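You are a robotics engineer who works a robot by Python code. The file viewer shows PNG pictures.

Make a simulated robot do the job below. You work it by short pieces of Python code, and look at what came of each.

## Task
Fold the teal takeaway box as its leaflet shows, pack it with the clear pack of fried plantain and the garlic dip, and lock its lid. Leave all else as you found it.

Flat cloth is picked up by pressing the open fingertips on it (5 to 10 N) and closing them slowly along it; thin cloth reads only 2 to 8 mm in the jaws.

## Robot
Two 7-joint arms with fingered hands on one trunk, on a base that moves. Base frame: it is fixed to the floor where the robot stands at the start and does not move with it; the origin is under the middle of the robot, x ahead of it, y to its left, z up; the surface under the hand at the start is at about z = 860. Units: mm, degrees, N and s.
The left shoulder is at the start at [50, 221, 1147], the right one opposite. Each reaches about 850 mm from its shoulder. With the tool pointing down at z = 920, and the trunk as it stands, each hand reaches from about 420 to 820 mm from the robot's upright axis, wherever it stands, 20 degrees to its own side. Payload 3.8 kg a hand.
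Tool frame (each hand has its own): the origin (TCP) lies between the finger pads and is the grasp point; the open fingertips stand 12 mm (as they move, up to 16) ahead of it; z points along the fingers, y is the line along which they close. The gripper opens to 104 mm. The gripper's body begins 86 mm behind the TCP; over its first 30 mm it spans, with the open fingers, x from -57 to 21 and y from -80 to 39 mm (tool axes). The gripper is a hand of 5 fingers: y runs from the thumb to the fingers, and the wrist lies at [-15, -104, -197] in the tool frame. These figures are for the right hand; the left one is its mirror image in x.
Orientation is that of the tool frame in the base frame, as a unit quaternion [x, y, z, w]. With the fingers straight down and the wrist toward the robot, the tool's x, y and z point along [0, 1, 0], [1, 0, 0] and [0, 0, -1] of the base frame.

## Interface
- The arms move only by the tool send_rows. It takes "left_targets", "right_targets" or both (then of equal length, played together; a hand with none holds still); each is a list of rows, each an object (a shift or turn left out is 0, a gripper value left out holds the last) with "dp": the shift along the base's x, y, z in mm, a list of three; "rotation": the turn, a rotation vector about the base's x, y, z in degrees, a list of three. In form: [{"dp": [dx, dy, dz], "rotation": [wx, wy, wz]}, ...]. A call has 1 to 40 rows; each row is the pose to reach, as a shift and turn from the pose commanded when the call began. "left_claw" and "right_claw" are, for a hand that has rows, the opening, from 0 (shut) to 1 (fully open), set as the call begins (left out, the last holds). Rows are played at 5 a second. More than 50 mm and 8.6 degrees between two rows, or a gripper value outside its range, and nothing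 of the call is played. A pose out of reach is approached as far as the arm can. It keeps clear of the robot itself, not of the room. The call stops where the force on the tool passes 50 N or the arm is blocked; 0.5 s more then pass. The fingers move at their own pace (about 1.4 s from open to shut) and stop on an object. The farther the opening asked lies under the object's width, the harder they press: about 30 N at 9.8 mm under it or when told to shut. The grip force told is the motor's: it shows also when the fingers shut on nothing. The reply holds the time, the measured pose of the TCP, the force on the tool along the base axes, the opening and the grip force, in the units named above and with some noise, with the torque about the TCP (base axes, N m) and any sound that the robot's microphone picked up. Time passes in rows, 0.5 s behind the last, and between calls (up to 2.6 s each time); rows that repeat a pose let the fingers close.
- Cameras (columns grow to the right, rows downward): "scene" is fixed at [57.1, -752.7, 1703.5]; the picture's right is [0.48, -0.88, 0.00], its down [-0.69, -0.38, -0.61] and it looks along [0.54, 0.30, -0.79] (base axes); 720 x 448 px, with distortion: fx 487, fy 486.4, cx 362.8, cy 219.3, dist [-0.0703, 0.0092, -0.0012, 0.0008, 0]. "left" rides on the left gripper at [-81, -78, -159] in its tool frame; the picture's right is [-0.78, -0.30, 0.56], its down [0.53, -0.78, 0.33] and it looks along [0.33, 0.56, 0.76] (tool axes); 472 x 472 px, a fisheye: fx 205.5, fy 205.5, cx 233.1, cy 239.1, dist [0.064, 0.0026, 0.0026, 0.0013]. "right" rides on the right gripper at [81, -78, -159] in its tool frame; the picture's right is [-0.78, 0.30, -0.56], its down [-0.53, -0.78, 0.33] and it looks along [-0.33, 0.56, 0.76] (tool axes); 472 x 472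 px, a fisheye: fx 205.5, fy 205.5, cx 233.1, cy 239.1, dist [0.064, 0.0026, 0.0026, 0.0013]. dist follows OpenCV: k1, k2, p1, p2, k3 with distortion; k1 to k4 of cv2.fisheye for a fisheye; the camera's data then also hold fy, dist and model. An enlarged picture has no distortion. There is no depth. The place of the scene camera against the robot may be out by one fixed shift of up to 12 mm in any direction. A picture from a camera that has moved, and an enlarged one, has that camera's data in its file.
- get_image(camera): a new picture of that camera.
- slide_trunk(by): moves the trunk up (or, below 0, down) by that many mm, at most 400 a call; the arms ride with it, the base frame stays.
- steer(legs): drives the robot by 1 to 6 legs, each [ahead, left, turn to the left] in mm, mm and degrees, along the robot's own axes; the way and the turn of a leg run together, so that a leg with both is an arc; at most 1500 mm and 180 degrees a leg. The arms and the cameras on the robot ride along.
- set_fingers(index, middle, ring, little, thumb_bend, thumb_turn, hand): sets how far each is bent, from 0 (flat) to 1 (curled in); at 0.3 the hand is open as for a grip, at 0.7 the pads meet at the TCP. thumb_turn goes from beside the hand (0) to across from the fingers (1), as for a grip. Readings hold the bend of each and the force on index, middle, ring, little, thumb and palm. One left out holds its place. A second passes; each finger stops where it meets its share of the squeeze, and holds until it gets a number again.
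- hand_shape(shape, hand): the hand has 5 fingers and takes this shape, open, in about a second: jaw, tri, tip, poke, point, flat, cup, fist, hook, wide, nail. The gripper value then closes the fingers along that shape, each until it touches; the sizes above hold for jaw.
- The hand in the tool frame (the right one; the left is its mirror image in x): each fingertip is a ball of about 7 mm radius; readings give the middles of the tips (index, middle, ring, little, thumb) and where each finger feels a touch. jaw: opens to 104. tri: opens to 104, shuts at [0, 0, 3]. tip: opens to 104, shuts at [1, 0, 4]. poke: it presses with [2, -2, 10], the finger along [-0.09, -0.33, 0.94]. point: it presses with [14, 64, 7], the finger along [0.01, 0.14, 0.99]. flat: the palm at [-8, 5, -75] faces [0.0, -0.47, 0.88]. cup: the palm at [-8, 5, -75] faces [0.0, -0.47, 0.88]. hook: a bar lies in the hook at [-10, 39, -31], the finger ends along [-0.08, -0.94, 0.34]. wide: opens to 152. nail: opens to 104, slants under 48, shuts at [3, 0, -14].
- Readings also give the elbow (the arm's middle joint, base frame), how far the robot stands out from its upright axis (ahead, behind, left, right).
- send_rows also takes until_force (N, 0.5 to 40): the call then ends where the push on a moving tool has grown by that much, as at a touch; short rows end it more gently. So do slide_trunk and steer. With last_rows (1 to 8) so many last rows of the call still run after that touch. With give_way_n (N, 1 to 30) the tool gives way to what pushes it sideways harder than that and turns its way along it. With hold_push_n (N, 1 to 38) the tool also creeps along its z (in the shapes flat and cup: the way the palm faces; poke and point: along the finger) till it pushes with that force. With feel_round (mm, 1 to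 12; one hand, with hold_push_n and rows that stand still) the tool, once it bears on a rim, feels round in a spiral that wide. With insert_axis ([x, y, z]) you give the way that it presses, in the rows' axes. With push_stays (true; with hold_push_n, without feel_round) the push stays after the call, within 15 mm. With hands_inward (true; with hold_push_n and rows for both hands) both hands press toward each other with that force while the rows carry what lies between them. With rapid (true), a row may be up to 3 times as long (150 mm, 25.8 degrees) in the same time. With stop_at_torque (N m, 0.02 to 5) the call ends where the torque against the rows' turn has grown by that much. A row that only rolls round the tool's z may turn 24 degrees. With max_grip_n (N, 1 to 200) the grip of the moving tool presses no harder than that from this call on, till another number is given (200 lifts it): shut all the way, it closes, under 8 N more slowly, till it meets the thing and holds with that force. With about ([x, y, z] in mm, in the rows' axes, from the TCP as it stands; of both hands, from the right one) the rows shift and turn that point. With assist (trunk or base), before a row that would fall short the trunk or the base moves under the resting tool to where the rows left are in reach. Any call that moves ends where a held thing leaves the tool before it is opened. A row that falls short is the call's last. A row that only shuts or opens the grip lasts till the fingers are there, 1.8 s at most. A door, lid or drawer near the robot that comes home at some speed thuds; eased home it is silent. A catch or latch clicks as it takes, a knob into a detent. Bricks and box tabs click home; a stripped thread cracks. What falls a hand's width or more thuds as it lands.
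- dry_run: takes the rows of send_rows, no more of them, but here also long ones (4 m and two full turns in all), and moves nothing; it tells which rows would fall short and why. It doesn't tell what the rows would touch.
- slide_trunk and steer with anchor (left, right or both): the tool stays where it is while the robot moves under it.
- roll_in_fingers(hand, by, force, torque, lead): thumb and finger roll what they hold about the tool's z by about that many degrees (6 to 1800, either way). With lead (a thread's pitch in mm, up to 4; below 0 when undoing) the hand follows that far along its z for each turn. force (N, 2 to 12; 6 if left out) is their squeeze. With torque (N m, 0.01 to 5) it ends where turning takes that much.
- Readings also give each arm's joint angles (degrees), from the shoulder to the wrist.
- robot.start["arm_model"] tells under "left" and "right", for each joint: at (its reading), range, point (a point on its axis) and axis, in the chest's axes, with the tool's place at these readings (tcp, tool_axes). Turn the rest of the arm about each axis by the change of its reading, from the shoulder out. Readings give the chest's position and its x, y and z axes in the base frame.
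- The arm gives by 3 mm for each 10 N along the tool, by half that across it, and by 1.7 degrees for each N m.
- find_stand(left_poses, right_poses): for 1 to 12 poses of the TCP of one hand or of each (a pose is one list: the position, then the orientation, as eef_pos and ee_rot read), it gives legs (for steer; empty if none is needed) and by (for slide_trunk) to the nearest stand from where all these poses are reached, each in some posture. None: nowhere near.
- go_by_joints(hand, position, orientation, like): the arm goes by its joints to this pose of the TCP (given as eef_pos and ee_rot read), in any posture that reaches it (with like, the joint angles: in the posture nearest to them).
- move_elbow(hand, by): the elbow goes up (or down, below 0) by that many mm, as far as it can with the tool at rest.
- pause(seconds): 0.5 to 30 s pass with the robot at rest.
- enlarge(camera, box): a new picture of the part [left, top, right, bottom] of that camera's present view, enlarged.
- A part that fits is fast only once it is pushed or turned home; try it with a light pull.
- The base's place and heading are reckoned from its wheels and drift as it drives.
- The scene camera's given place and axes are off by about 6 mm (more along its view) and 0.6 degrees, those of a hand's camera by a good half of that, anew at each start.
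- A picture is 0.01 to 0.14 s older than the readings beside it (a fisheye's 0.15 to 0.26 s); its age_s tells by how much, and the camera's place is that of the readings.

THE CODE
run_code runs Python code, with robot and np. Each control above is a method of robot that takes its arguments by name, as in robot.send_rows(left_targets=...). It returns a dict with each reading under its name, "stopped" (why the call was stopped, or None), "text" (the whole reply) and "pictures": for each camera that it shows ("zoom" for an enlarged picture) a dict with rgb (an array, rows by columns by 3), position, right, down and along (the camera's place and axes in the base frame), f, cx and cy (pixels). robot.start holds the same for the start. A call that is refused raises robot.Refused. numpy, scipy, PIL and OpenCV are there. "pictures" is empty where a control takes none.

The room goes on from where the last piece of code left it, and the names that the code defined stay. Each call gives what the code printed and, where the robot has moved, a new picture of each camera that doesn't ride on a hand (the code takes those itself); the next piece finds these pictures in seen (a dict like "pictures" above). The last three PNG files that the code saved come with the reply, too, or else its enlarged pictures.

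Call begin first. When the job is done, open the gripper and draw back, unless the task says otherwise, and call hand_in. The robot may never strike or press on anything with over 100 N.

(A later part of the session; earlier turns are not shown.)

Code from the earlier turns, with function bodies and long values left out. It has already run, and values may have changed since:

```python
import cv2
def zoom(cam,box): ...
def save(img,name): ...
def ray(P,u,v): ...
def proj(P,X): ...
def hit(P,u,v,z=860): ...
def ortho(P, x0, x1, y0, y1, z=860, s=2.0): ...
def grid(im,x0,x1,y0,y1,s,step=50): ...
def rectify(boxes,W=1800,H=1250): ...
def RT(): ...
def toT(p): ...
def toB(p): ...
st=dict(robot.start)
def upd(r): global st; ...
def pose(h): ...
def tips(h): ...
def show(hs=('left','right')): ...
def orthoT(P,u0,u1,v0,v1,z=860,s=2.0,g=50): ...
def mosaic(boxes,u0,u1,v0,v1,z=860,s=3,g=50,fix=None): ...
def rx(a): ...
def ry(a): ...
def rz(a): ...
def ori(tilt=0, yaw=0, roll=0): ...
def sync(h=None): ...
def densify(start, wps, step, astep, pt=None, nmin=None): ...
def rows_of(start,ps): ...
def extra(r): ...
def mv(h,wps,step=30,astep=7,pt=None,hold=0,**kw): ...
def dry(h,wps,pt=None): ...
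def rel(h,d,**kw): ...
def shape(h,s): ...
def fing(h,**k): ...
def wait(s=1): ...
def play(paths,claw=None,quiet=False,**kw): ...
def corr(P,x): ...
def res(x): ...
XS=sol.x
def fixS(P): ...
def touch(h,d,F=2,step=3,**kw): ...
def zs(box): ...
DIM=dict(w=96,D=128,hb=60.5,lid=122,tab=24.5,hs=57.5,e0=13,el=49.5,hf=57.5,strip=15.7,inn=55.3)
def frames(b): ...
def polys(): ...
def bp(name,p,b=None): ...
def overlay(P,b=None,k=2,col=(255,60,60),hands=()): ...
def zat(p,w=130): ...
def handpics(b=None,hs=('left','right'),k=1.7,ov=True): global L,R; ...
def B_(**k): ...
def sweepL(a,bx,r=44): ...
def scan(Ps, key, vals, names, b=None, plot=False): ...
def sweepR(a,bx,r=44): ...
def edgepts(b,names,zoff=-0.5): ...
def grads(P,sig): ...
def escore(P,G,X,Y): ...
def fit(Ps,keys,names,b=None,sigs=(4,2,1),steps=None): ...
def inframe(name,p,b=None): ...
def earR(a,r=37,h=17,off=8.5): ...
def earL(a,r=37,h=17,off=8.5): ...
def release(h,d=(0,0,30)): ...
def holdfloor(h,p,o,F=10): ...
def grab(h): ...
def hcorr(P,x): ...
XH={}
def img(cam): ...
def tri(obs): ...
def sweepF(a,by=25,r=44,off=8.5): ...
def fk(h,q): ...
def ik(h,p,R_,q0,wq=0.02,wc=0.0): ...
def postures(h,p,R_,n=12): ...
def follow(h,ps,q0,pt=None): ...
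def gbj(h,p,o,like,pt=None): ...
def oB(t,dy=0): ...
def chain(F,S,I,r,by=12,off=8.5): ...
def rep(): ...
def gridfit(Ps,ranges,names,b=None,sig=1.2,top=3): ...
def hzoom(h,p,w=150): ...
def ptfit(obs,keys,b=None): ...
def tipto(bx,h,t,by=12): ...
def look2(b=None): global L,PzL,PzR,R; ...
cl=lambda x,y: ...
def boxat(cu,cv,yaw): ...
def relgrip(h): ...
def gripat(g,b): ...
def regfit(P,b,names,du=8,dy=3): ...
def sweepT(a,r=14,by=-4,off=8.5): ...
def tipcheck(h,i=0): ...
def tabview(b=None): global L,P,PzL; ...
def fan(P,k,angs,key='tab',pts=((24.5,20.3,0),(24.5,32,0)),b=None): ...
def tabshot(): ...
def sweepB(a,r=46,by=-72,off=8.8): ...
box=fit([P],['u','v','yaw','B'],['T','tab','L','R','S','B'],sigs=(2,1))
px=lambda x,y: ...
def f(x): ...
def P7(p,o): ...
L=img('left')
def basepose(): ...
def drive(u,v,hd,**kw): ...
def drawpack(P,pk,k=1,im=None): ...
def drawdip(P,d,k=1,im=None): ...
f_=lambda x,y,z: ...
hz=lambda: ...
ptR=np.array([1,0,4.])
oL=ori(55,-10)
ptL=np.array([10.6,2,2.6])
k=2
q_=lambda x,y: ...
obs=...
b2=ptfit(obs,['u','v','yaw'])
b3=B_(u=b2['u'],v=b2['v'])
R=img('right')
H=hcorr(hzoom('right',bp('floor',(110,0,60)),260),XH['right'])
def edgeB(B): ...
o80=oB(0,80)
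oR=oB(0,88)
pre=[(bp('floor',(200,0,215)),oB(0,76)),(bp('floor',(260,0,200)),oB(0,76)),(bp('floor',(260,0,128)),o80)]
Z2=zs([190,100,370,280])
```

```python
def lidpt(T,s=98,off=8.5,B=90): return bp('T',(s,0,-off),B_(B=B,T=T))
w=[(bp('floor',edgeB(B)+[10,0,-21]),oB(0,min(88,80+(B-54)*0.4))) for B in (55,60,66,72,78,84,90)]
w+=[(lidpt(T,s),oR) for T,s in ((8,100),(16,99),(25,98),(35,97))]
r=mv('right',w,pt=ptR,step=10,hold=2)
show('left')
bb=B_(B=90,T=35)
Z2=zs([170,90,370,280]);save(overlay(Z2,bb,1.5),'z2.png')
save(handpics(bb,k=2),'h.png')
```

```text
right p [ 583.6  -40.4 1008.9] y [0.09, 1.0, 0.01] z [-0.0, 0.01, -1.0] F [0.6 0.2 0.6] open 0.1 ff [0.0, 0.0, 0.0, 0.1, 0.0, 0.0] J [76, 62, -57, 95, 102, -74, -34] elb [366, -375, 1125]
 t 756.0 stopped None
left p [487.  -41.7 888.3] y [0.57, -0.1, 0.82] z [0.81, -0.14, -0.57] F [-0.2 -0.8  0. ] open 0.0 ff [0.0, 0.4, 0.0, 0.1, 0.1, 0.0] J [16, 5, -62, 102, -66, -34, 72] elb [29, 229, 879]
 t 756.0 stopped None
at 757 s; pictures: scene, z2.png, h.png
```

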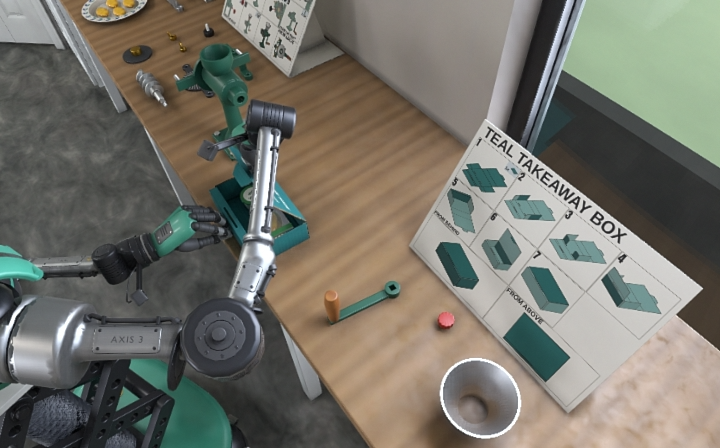

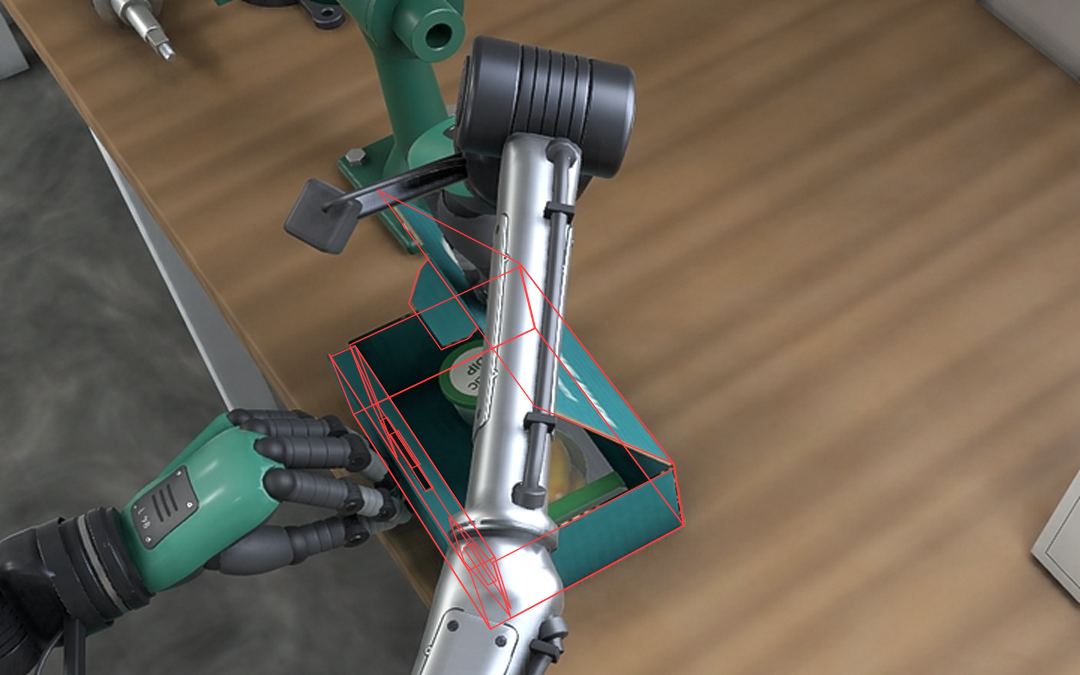

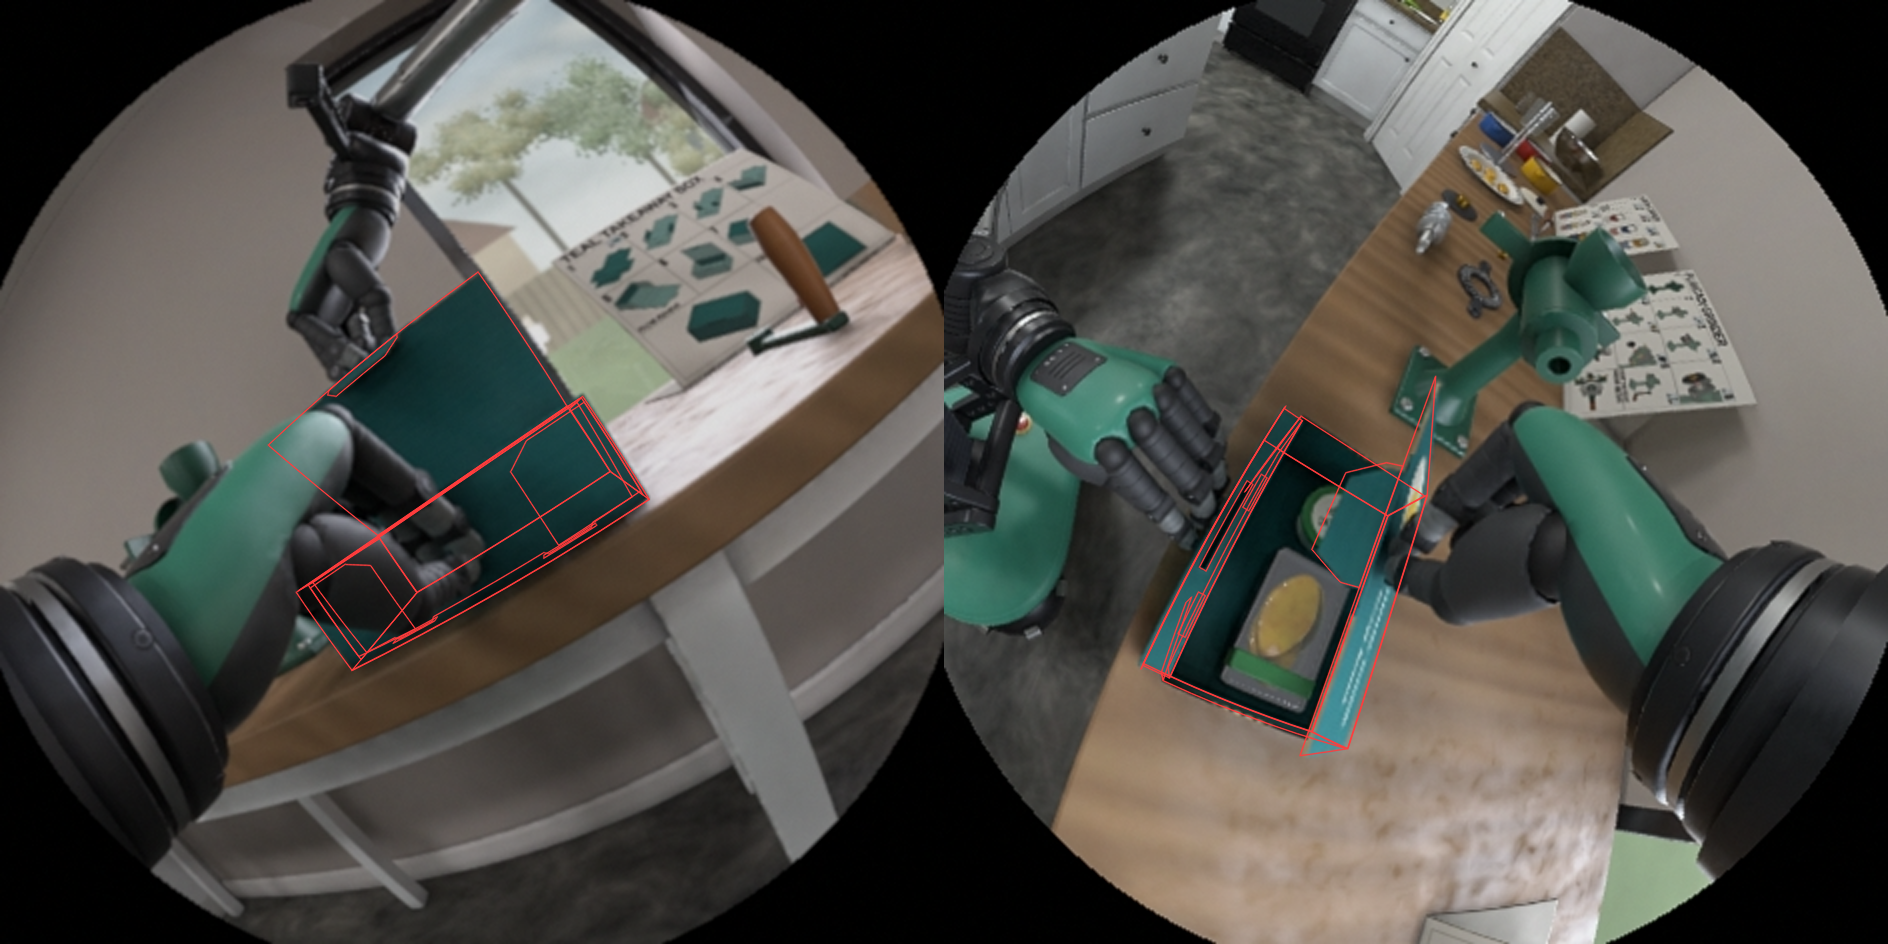

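```python
for T in (70,74,76,78,79,80,85,90): print(T,inframe('floor',bp('tab',(24.5,0,0),B_(B=90,T=T)),box).round(1),inframe('floor',bp('tab',(8,0,0),B_(B=90,T=T)),box).round(1))
w=[(lidpt(T,s,8),oR) for T,s in ((44,96.5),(52,96),(60,96),(67,96),(74,96))]
r=mv('right',w,pt=ptR,step=7,hold=2)
show('left')
bb=B_(B=90,T=74)
def look(bb,w=70):
    global L,R,HR,HL
    R=img('right');L=img('left')
    c=bp('floor',(6,0,66))
    HR=hcorr(hzoom('right',c,w+20),XH['right']);HL=hcorr(hzoom('left',c,w+40),XH['left'])
    up=lambda P:cv2.resize(P['rgb'],None,fx=2,fy=2,interpolation=cv2.INTER_CUBIC)
    save(np.hstack([up(HR),overlay(HR,bb,2)]),'hr.png');save(np.hstack([up(HL),overlay(HL,bb,2)]),'hl.png')
look(bb)
Z2=zs([190,150,330,275]);save(overlay(Z2,bb,1.5),'z2.png')
```

```text
70 [ 5.8 -0.  78.9] [10.9 -0.  94.6]
74 [ 4.8 -0.  70.4] [ 8.8 -0.  86.4]
76 [ 4.5  0.  66. ] [ 8.   0.  82.2]
78 [ 4.4 -0.  61.7] [ 7.3  0.  78. ]
79 [ 4.4 -0.  59.6] [ 7.  -0.  75.9]
80 [ 4.4 -0.  57.4] [ 6.7 -0.  73.8]
85 [ 5.2 -0.  46.7] [ 6.  -0.  63.1]
90 [ 6.9 -0.  36. ] [ 6.3 -0.  52.5]
right p [541.6 -37.3 959.3] y [0.09, 1.0, 0.01] z [-0.0, 0.01, -1.0] F [-0.6 -0.1  1.1] open 0.1 ff [0.0, 0.0, 0.0, 0.1, 0.0, 0.0] J [69, 67, -58, 106, 100, -65, -31] elb [347, -400, 1115]
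 t 761.8 stopped None
left p [487.  -41.7 888.4] y [0.57, -0.1, 0.82] z [0.81, -0.14, -0.57] F [ 0.3 -0.2  0.2] open 0.0 ff [0.1, 0.2, 0.0, 0.0, 0.0, 0.0] J [16, 5, -62, 102, -66, -34, 72] elb [29, 229, 879]
 t 761.8 stopped None
at 762 s; pictures: scene, hr.png, hl.png, z2.png
```

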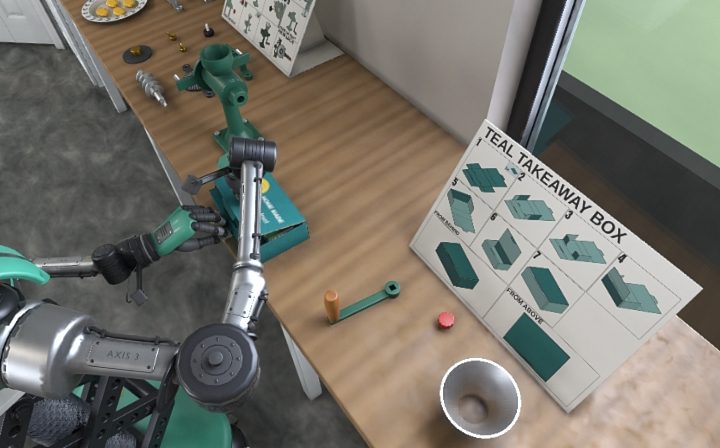

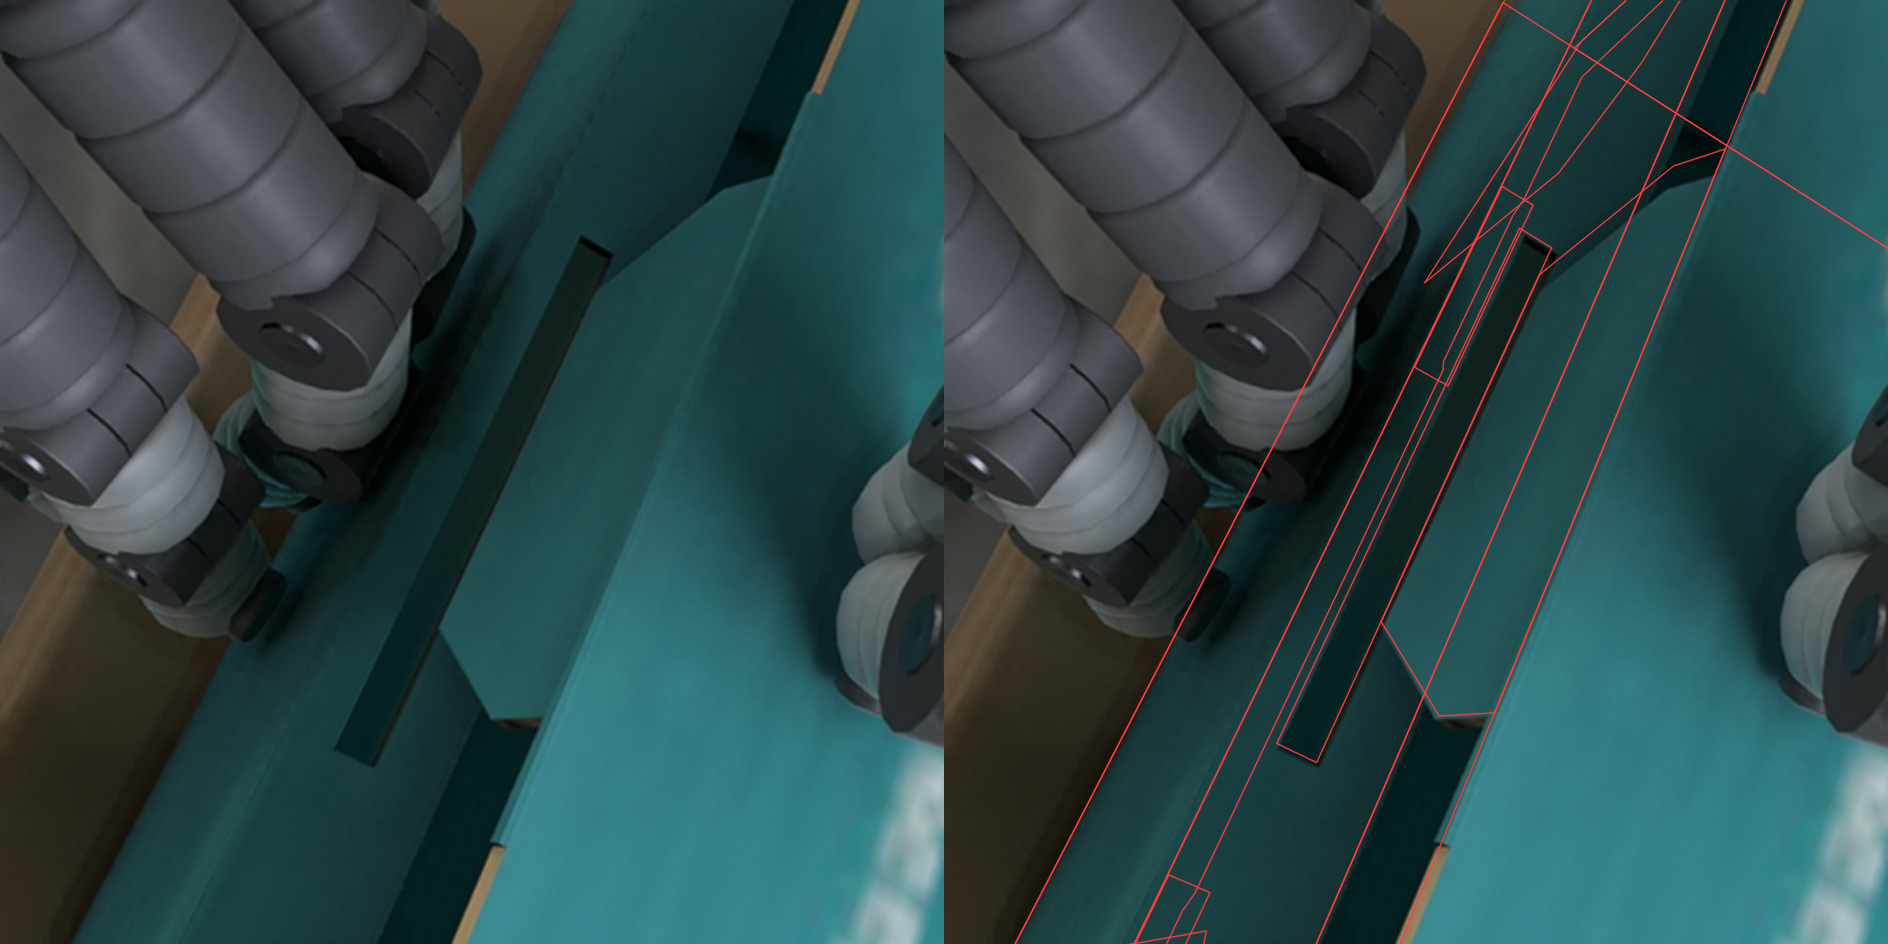

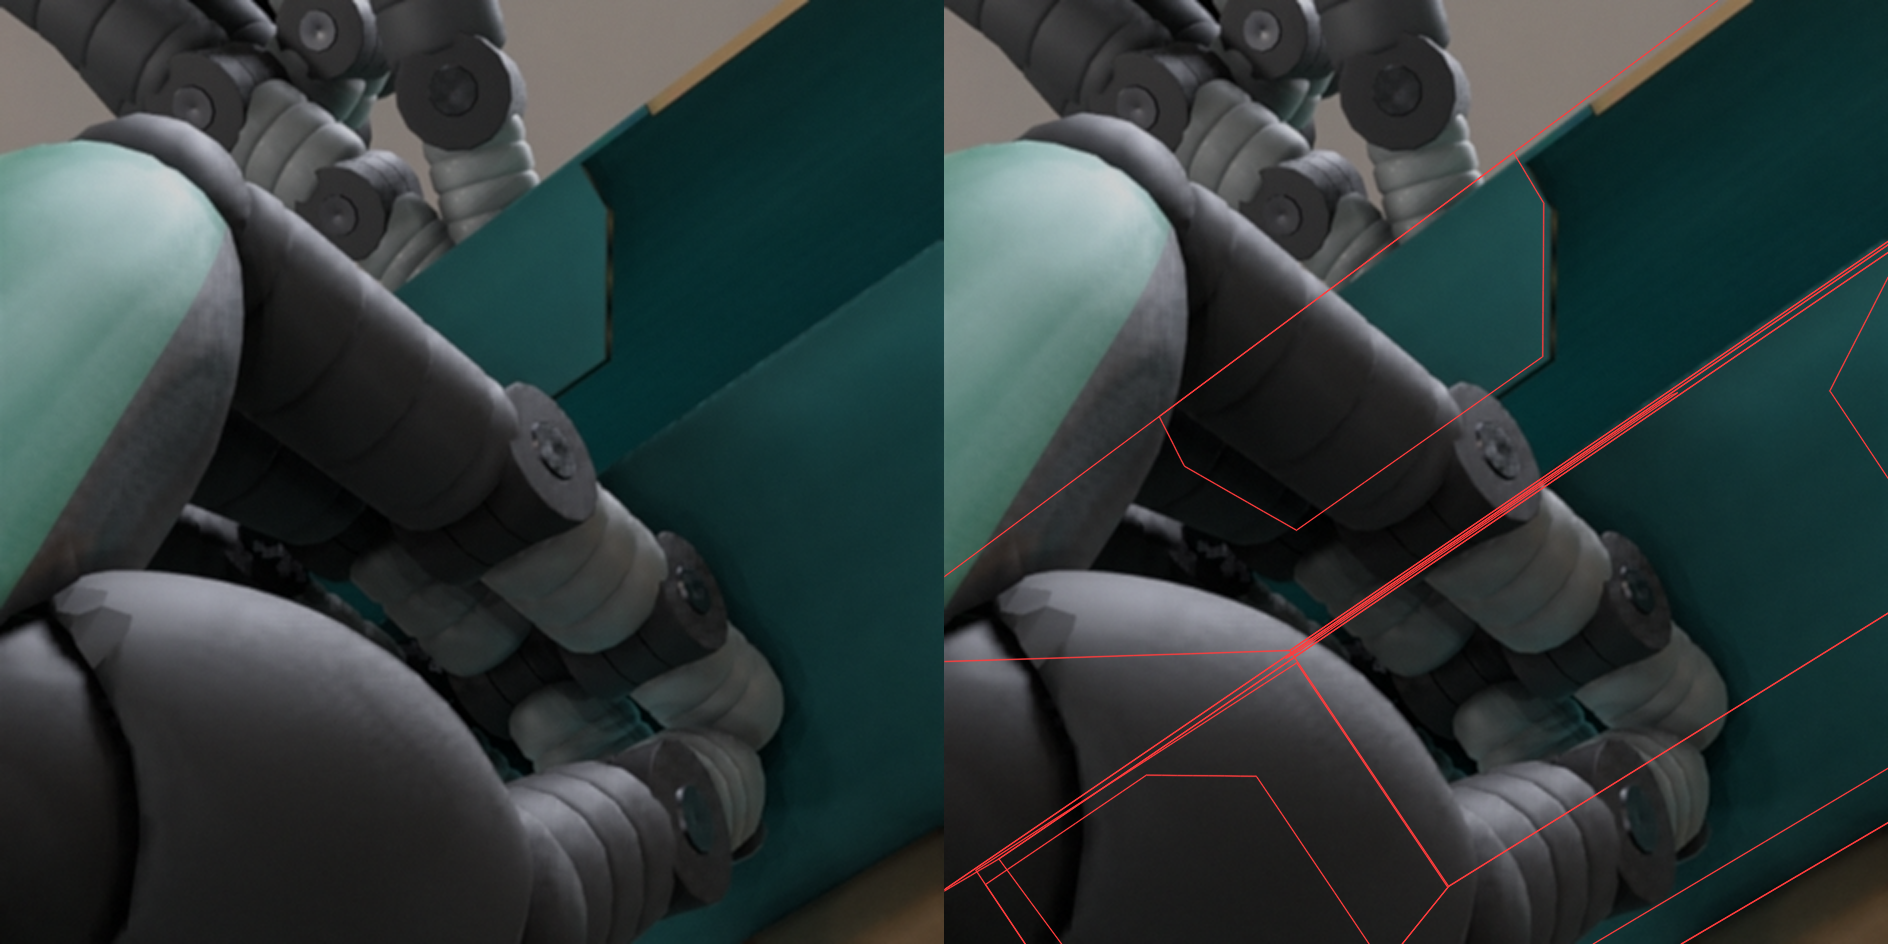

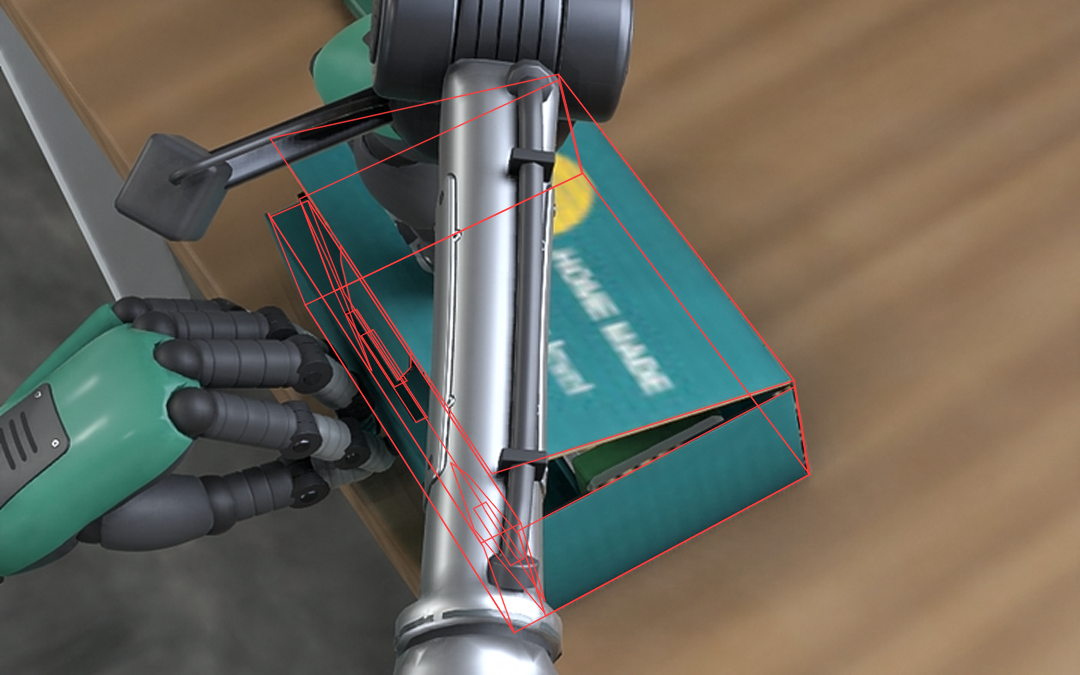

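```python
w=[(lidpt(T,s,8),oR) for T,s in ((76,96),(78.3,96))]
r=mv('right',w,pt=ptR,step=3,hold=2)
bb=B_(B=90,T=78.6);look(bb)
```

```text
right p [539.2 -37.5 951.3] y [0.09, 1.0, 0.01] z [-0.0, 0.01, -1.0] F [ 0.2 -0.1  0.9] open 0.1 ff [0.0, 0.1, 0.0, 0.1, 0.1, 0.1] J [68, 68, -59, 107, 100, -64, -31] elb [343, -404, 1115]
 t 763.5 stopped None
at 763 s; pictures: scene, hr.png, hl.png
```

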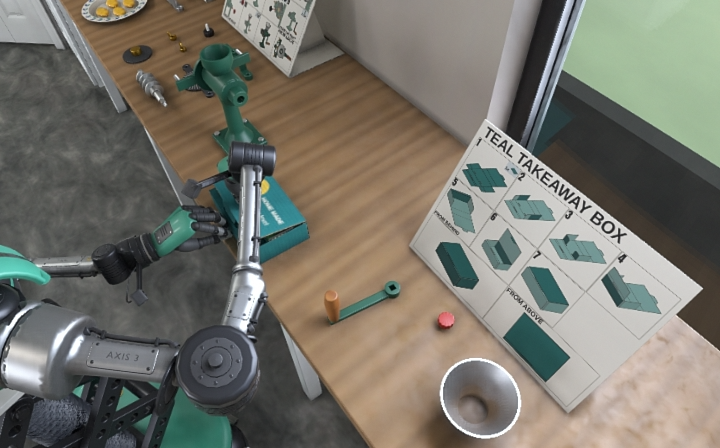

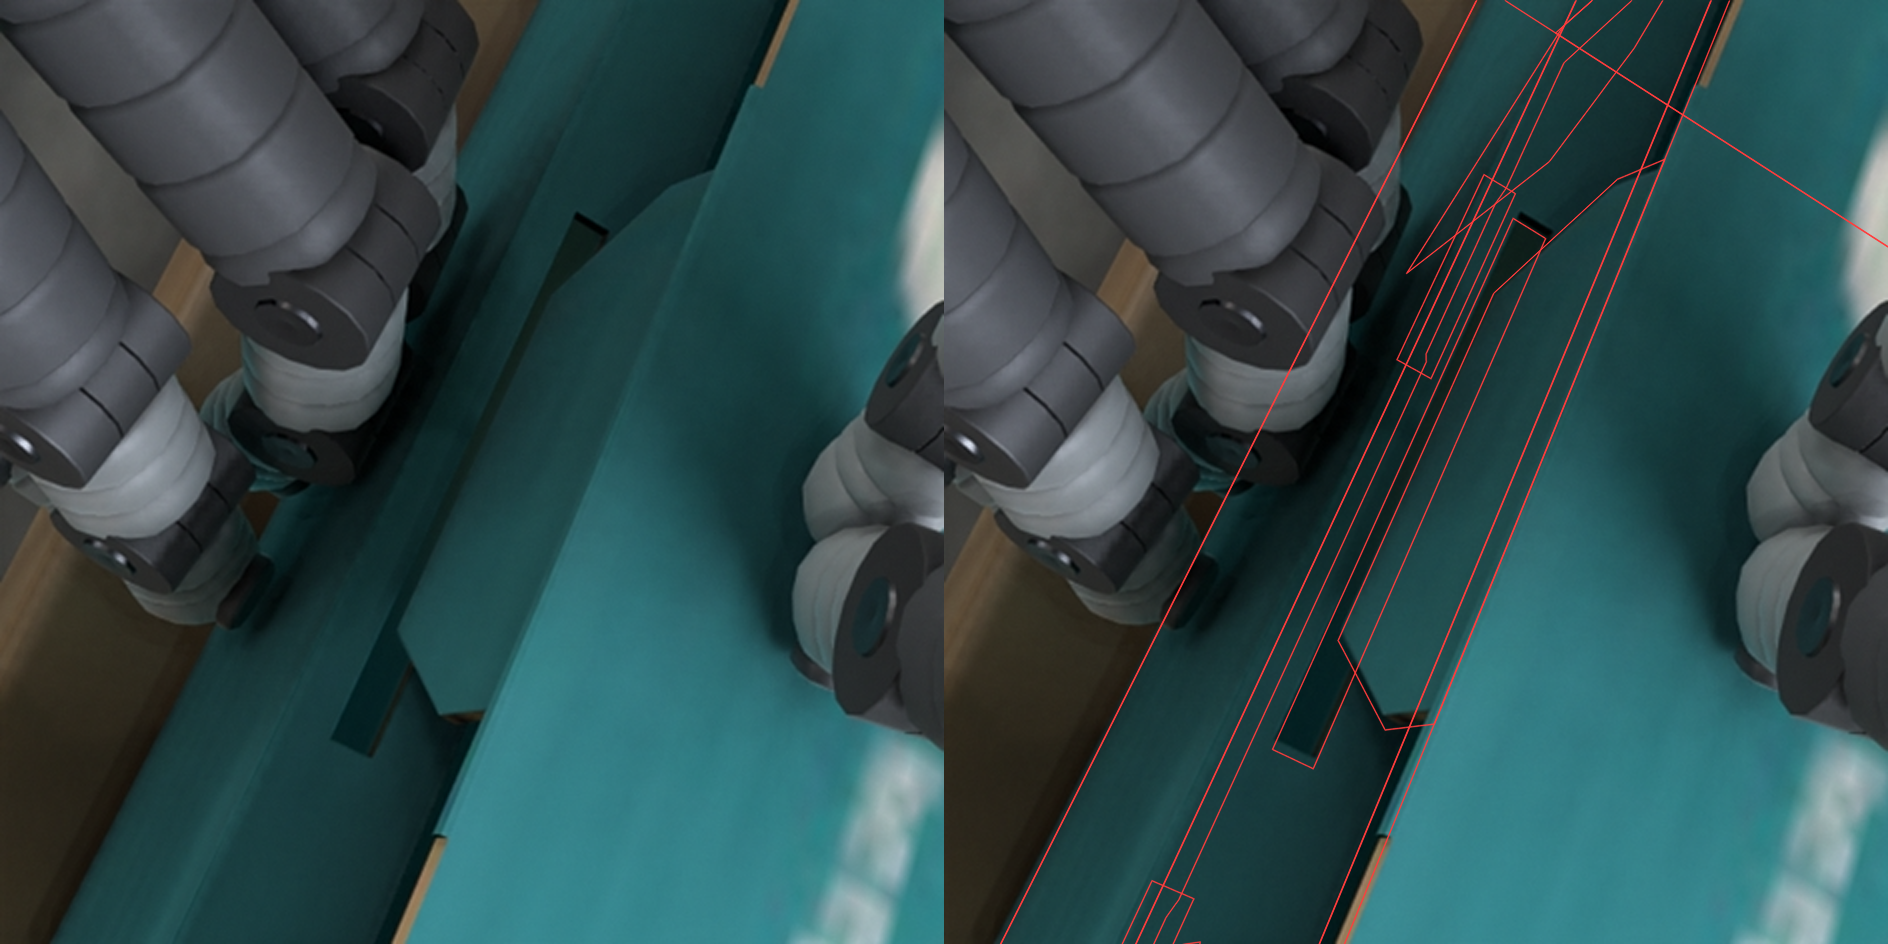

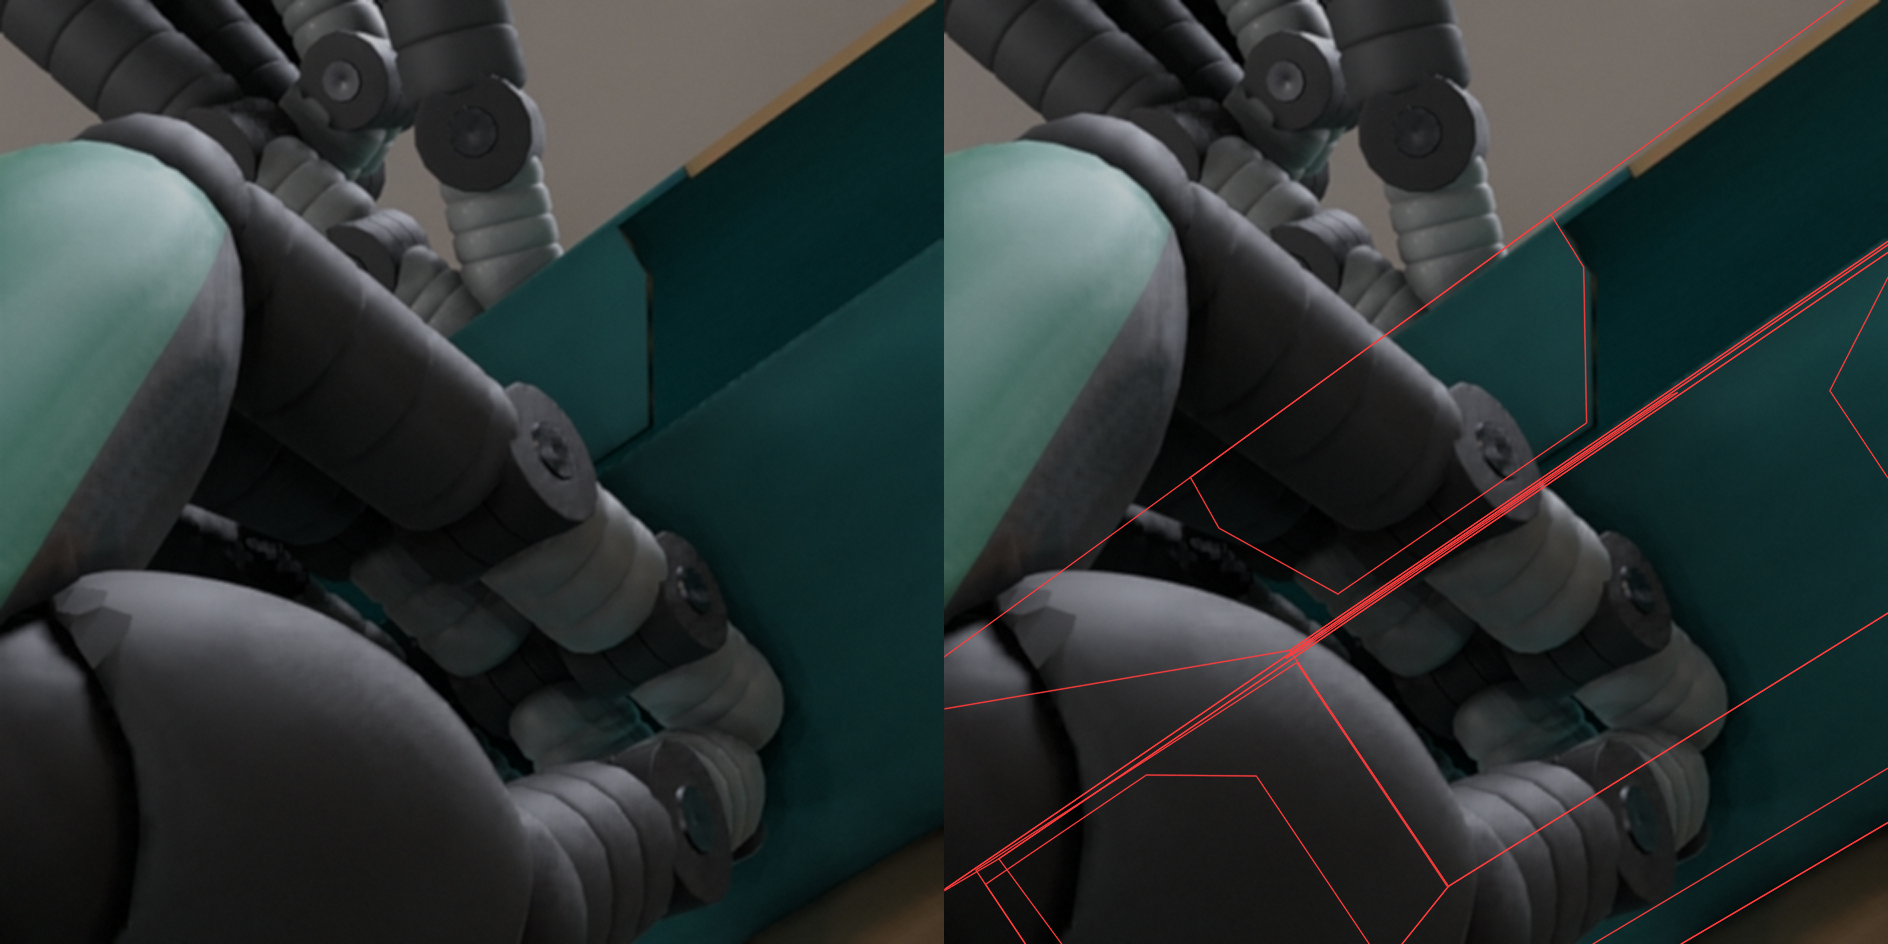

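```python
d=rz(box['yaw']).apply([0.6,0,-3.5])
r=rel('right',d,step=1.5,until_force=2.5,hold=1)
if not st['stopped']:
    r=rel('right',rz(box['yaw']).apply([-0.4,0,-4]),step=1.5,until_force=2.5,hold=1)
print(st['right_mean force'])
bb=B_(B=90,T=82.6);look(bb)
```

```text
right p [539.  -38.1 948.3] y [0.09, 1.0, 0.01] z [-0.0, 0.01, -1.0] F [0.1 0.2 0.7] open 0.1 ff [0.0, 0.0, 0.0, 0.1, 0.1, 0.1] J [68, 68, -59, 107, 99, -64, -31] elb [343, -404, 1111]
 t 764.8 stopped None
right p [539.5 -37.9 945.3] y [0.09, 1.0, 0.01] z [-0.0, 0.01, -1.0] F [ 0.3 -0.1  0.4] open 0.1 ff [0.0, 0.0, 0.0, 0.0, 0.0, 0.0] J [67, 67, -59, 107, 99, -63, -32] elb [344, -401, 1112]
 t 766.1 stopped None
[0.25, -0.16, 0.68]
at 766 s; pictures: scene, hr.png, hl.png
```

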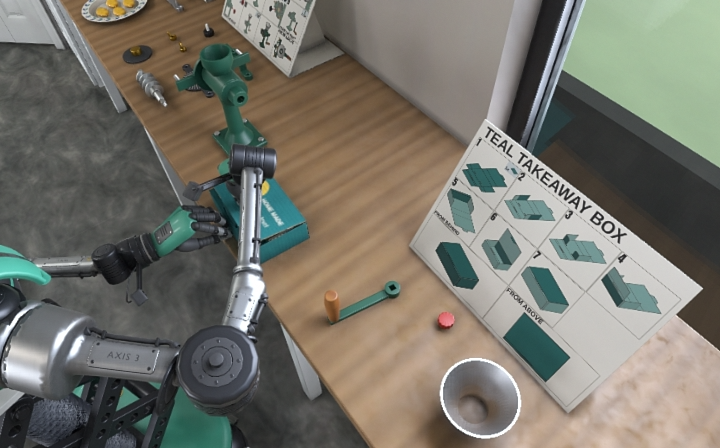

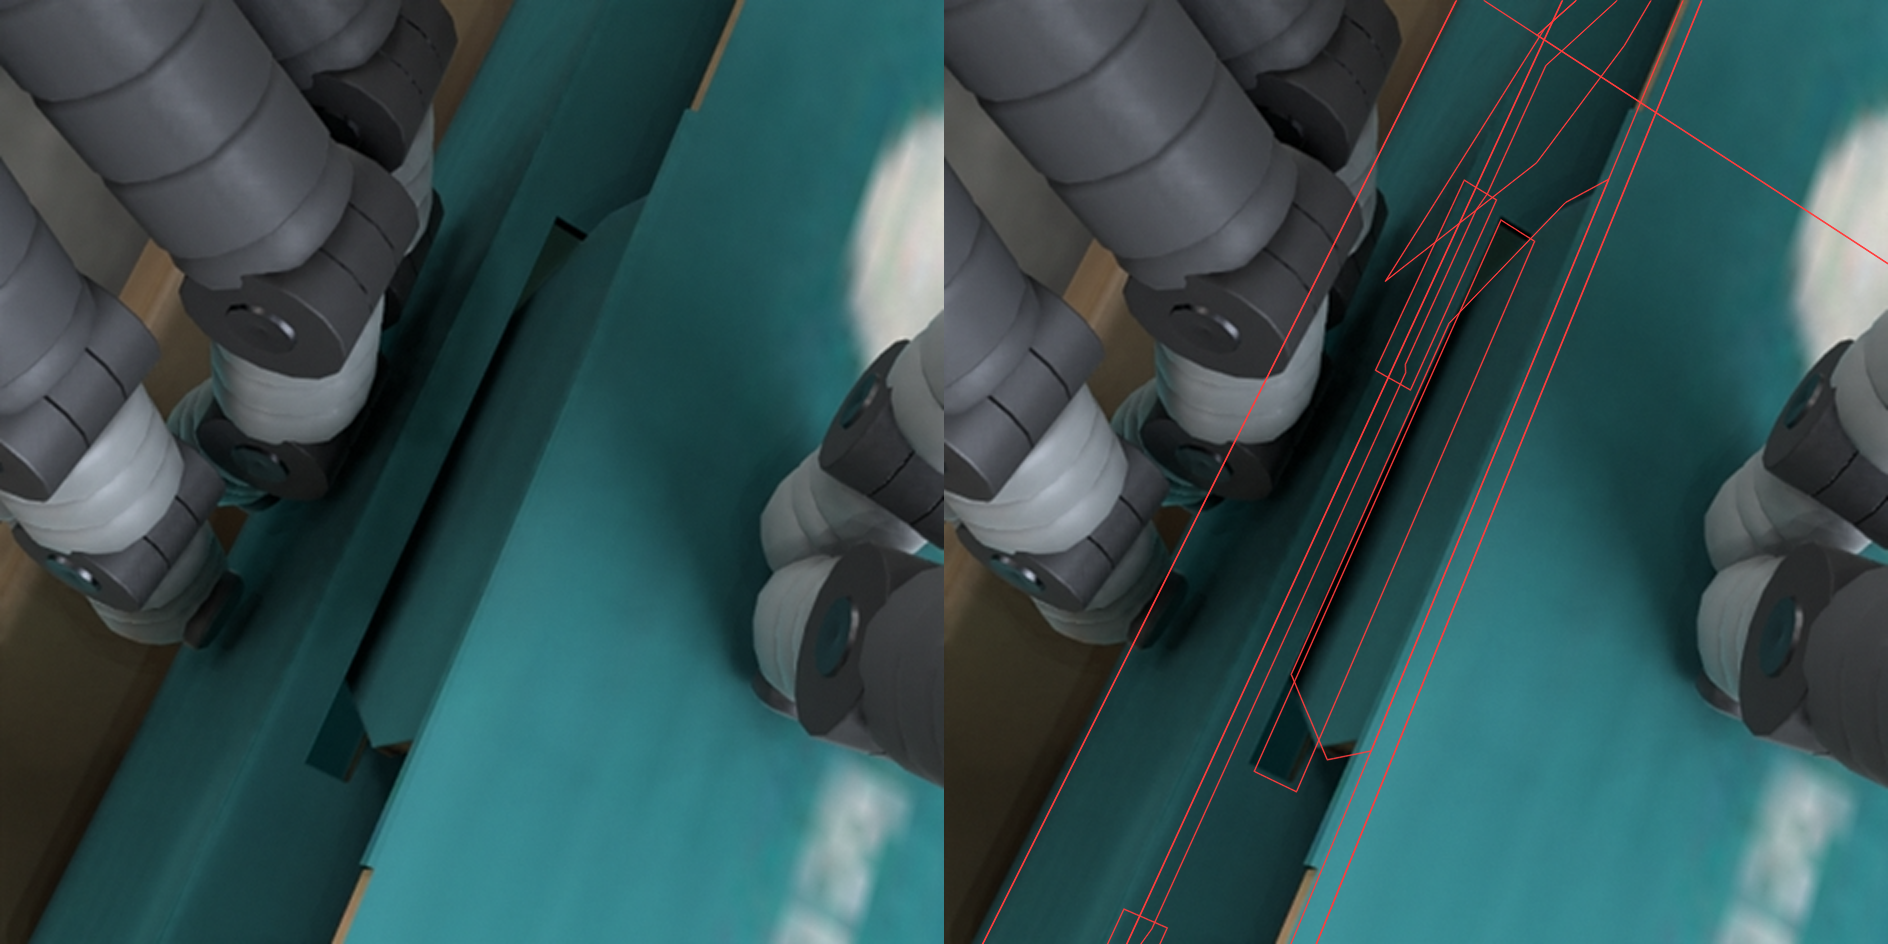

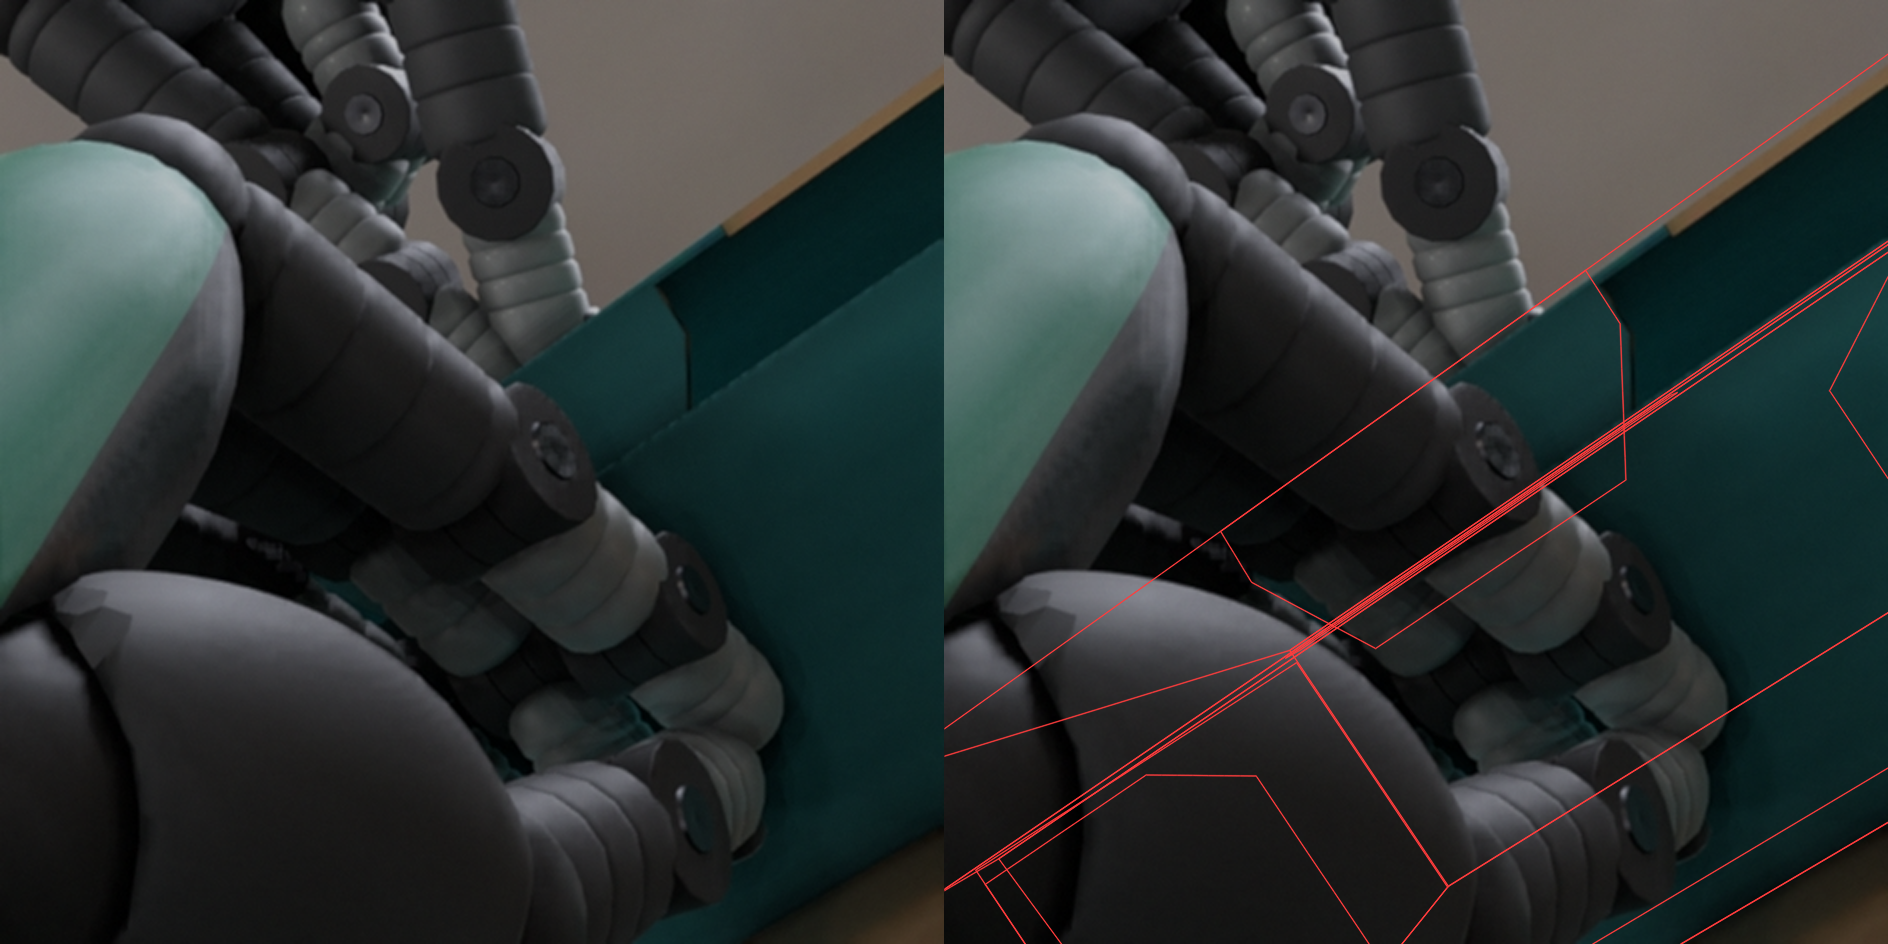

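```python
w=[(lidpt(T,s,7.5),oR) for T,s in ((85,97),(88,98.5),(91,99.5),(93,99.5))]
r=mv('right',w,pt=ptR,step=1.5,until_force=4,hold=1)
print(extra(r));print(st['right_mean force'])
print(np.array([inframe('floor',t,box) for t in tips('right')])[[0,4]].round(1))
bb=B_(B=90,T=90);look(bb)
```

```text
>> heard: click, click | stopped in row 12 (right hand): the force on the tool changed by as much as was asked; the commanded pose now lies on the row's line, as far along as the tool got
right p [533.3 -37.4 936.8] y [0.09, 1.0, 0.01] z [-0.0, 0.01, -1.0] F [0.2 0.5 0.8] open 0.1 ff [0.0, 0.0, 0.1, 0.0, 0.0, 0.0] J [66, 68, -59, 108, 98, -62, -31] elb [340, -404, 1112]
 t 769.3 stopped stopped in row 12 (right hand): the force on the tool changed by as much as was asked; the commanded pose now lies on the row's line, as far along as the tool got
["right joints allow a turn about the tool's z of: [180.0, -150.0]", 'heard: click, click', "stopped in row 12 (right hand): the force on the tool changed by as much as was asked; the commanded pose now lies on the row's line, as far along as the tool got"]
[0.25, -0.16, 0.68]
[[27.   3.9 72.4]
 [30.9 -6.  72.6]]
at 769 s; pictures: scene, hr.png, hl.png
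```

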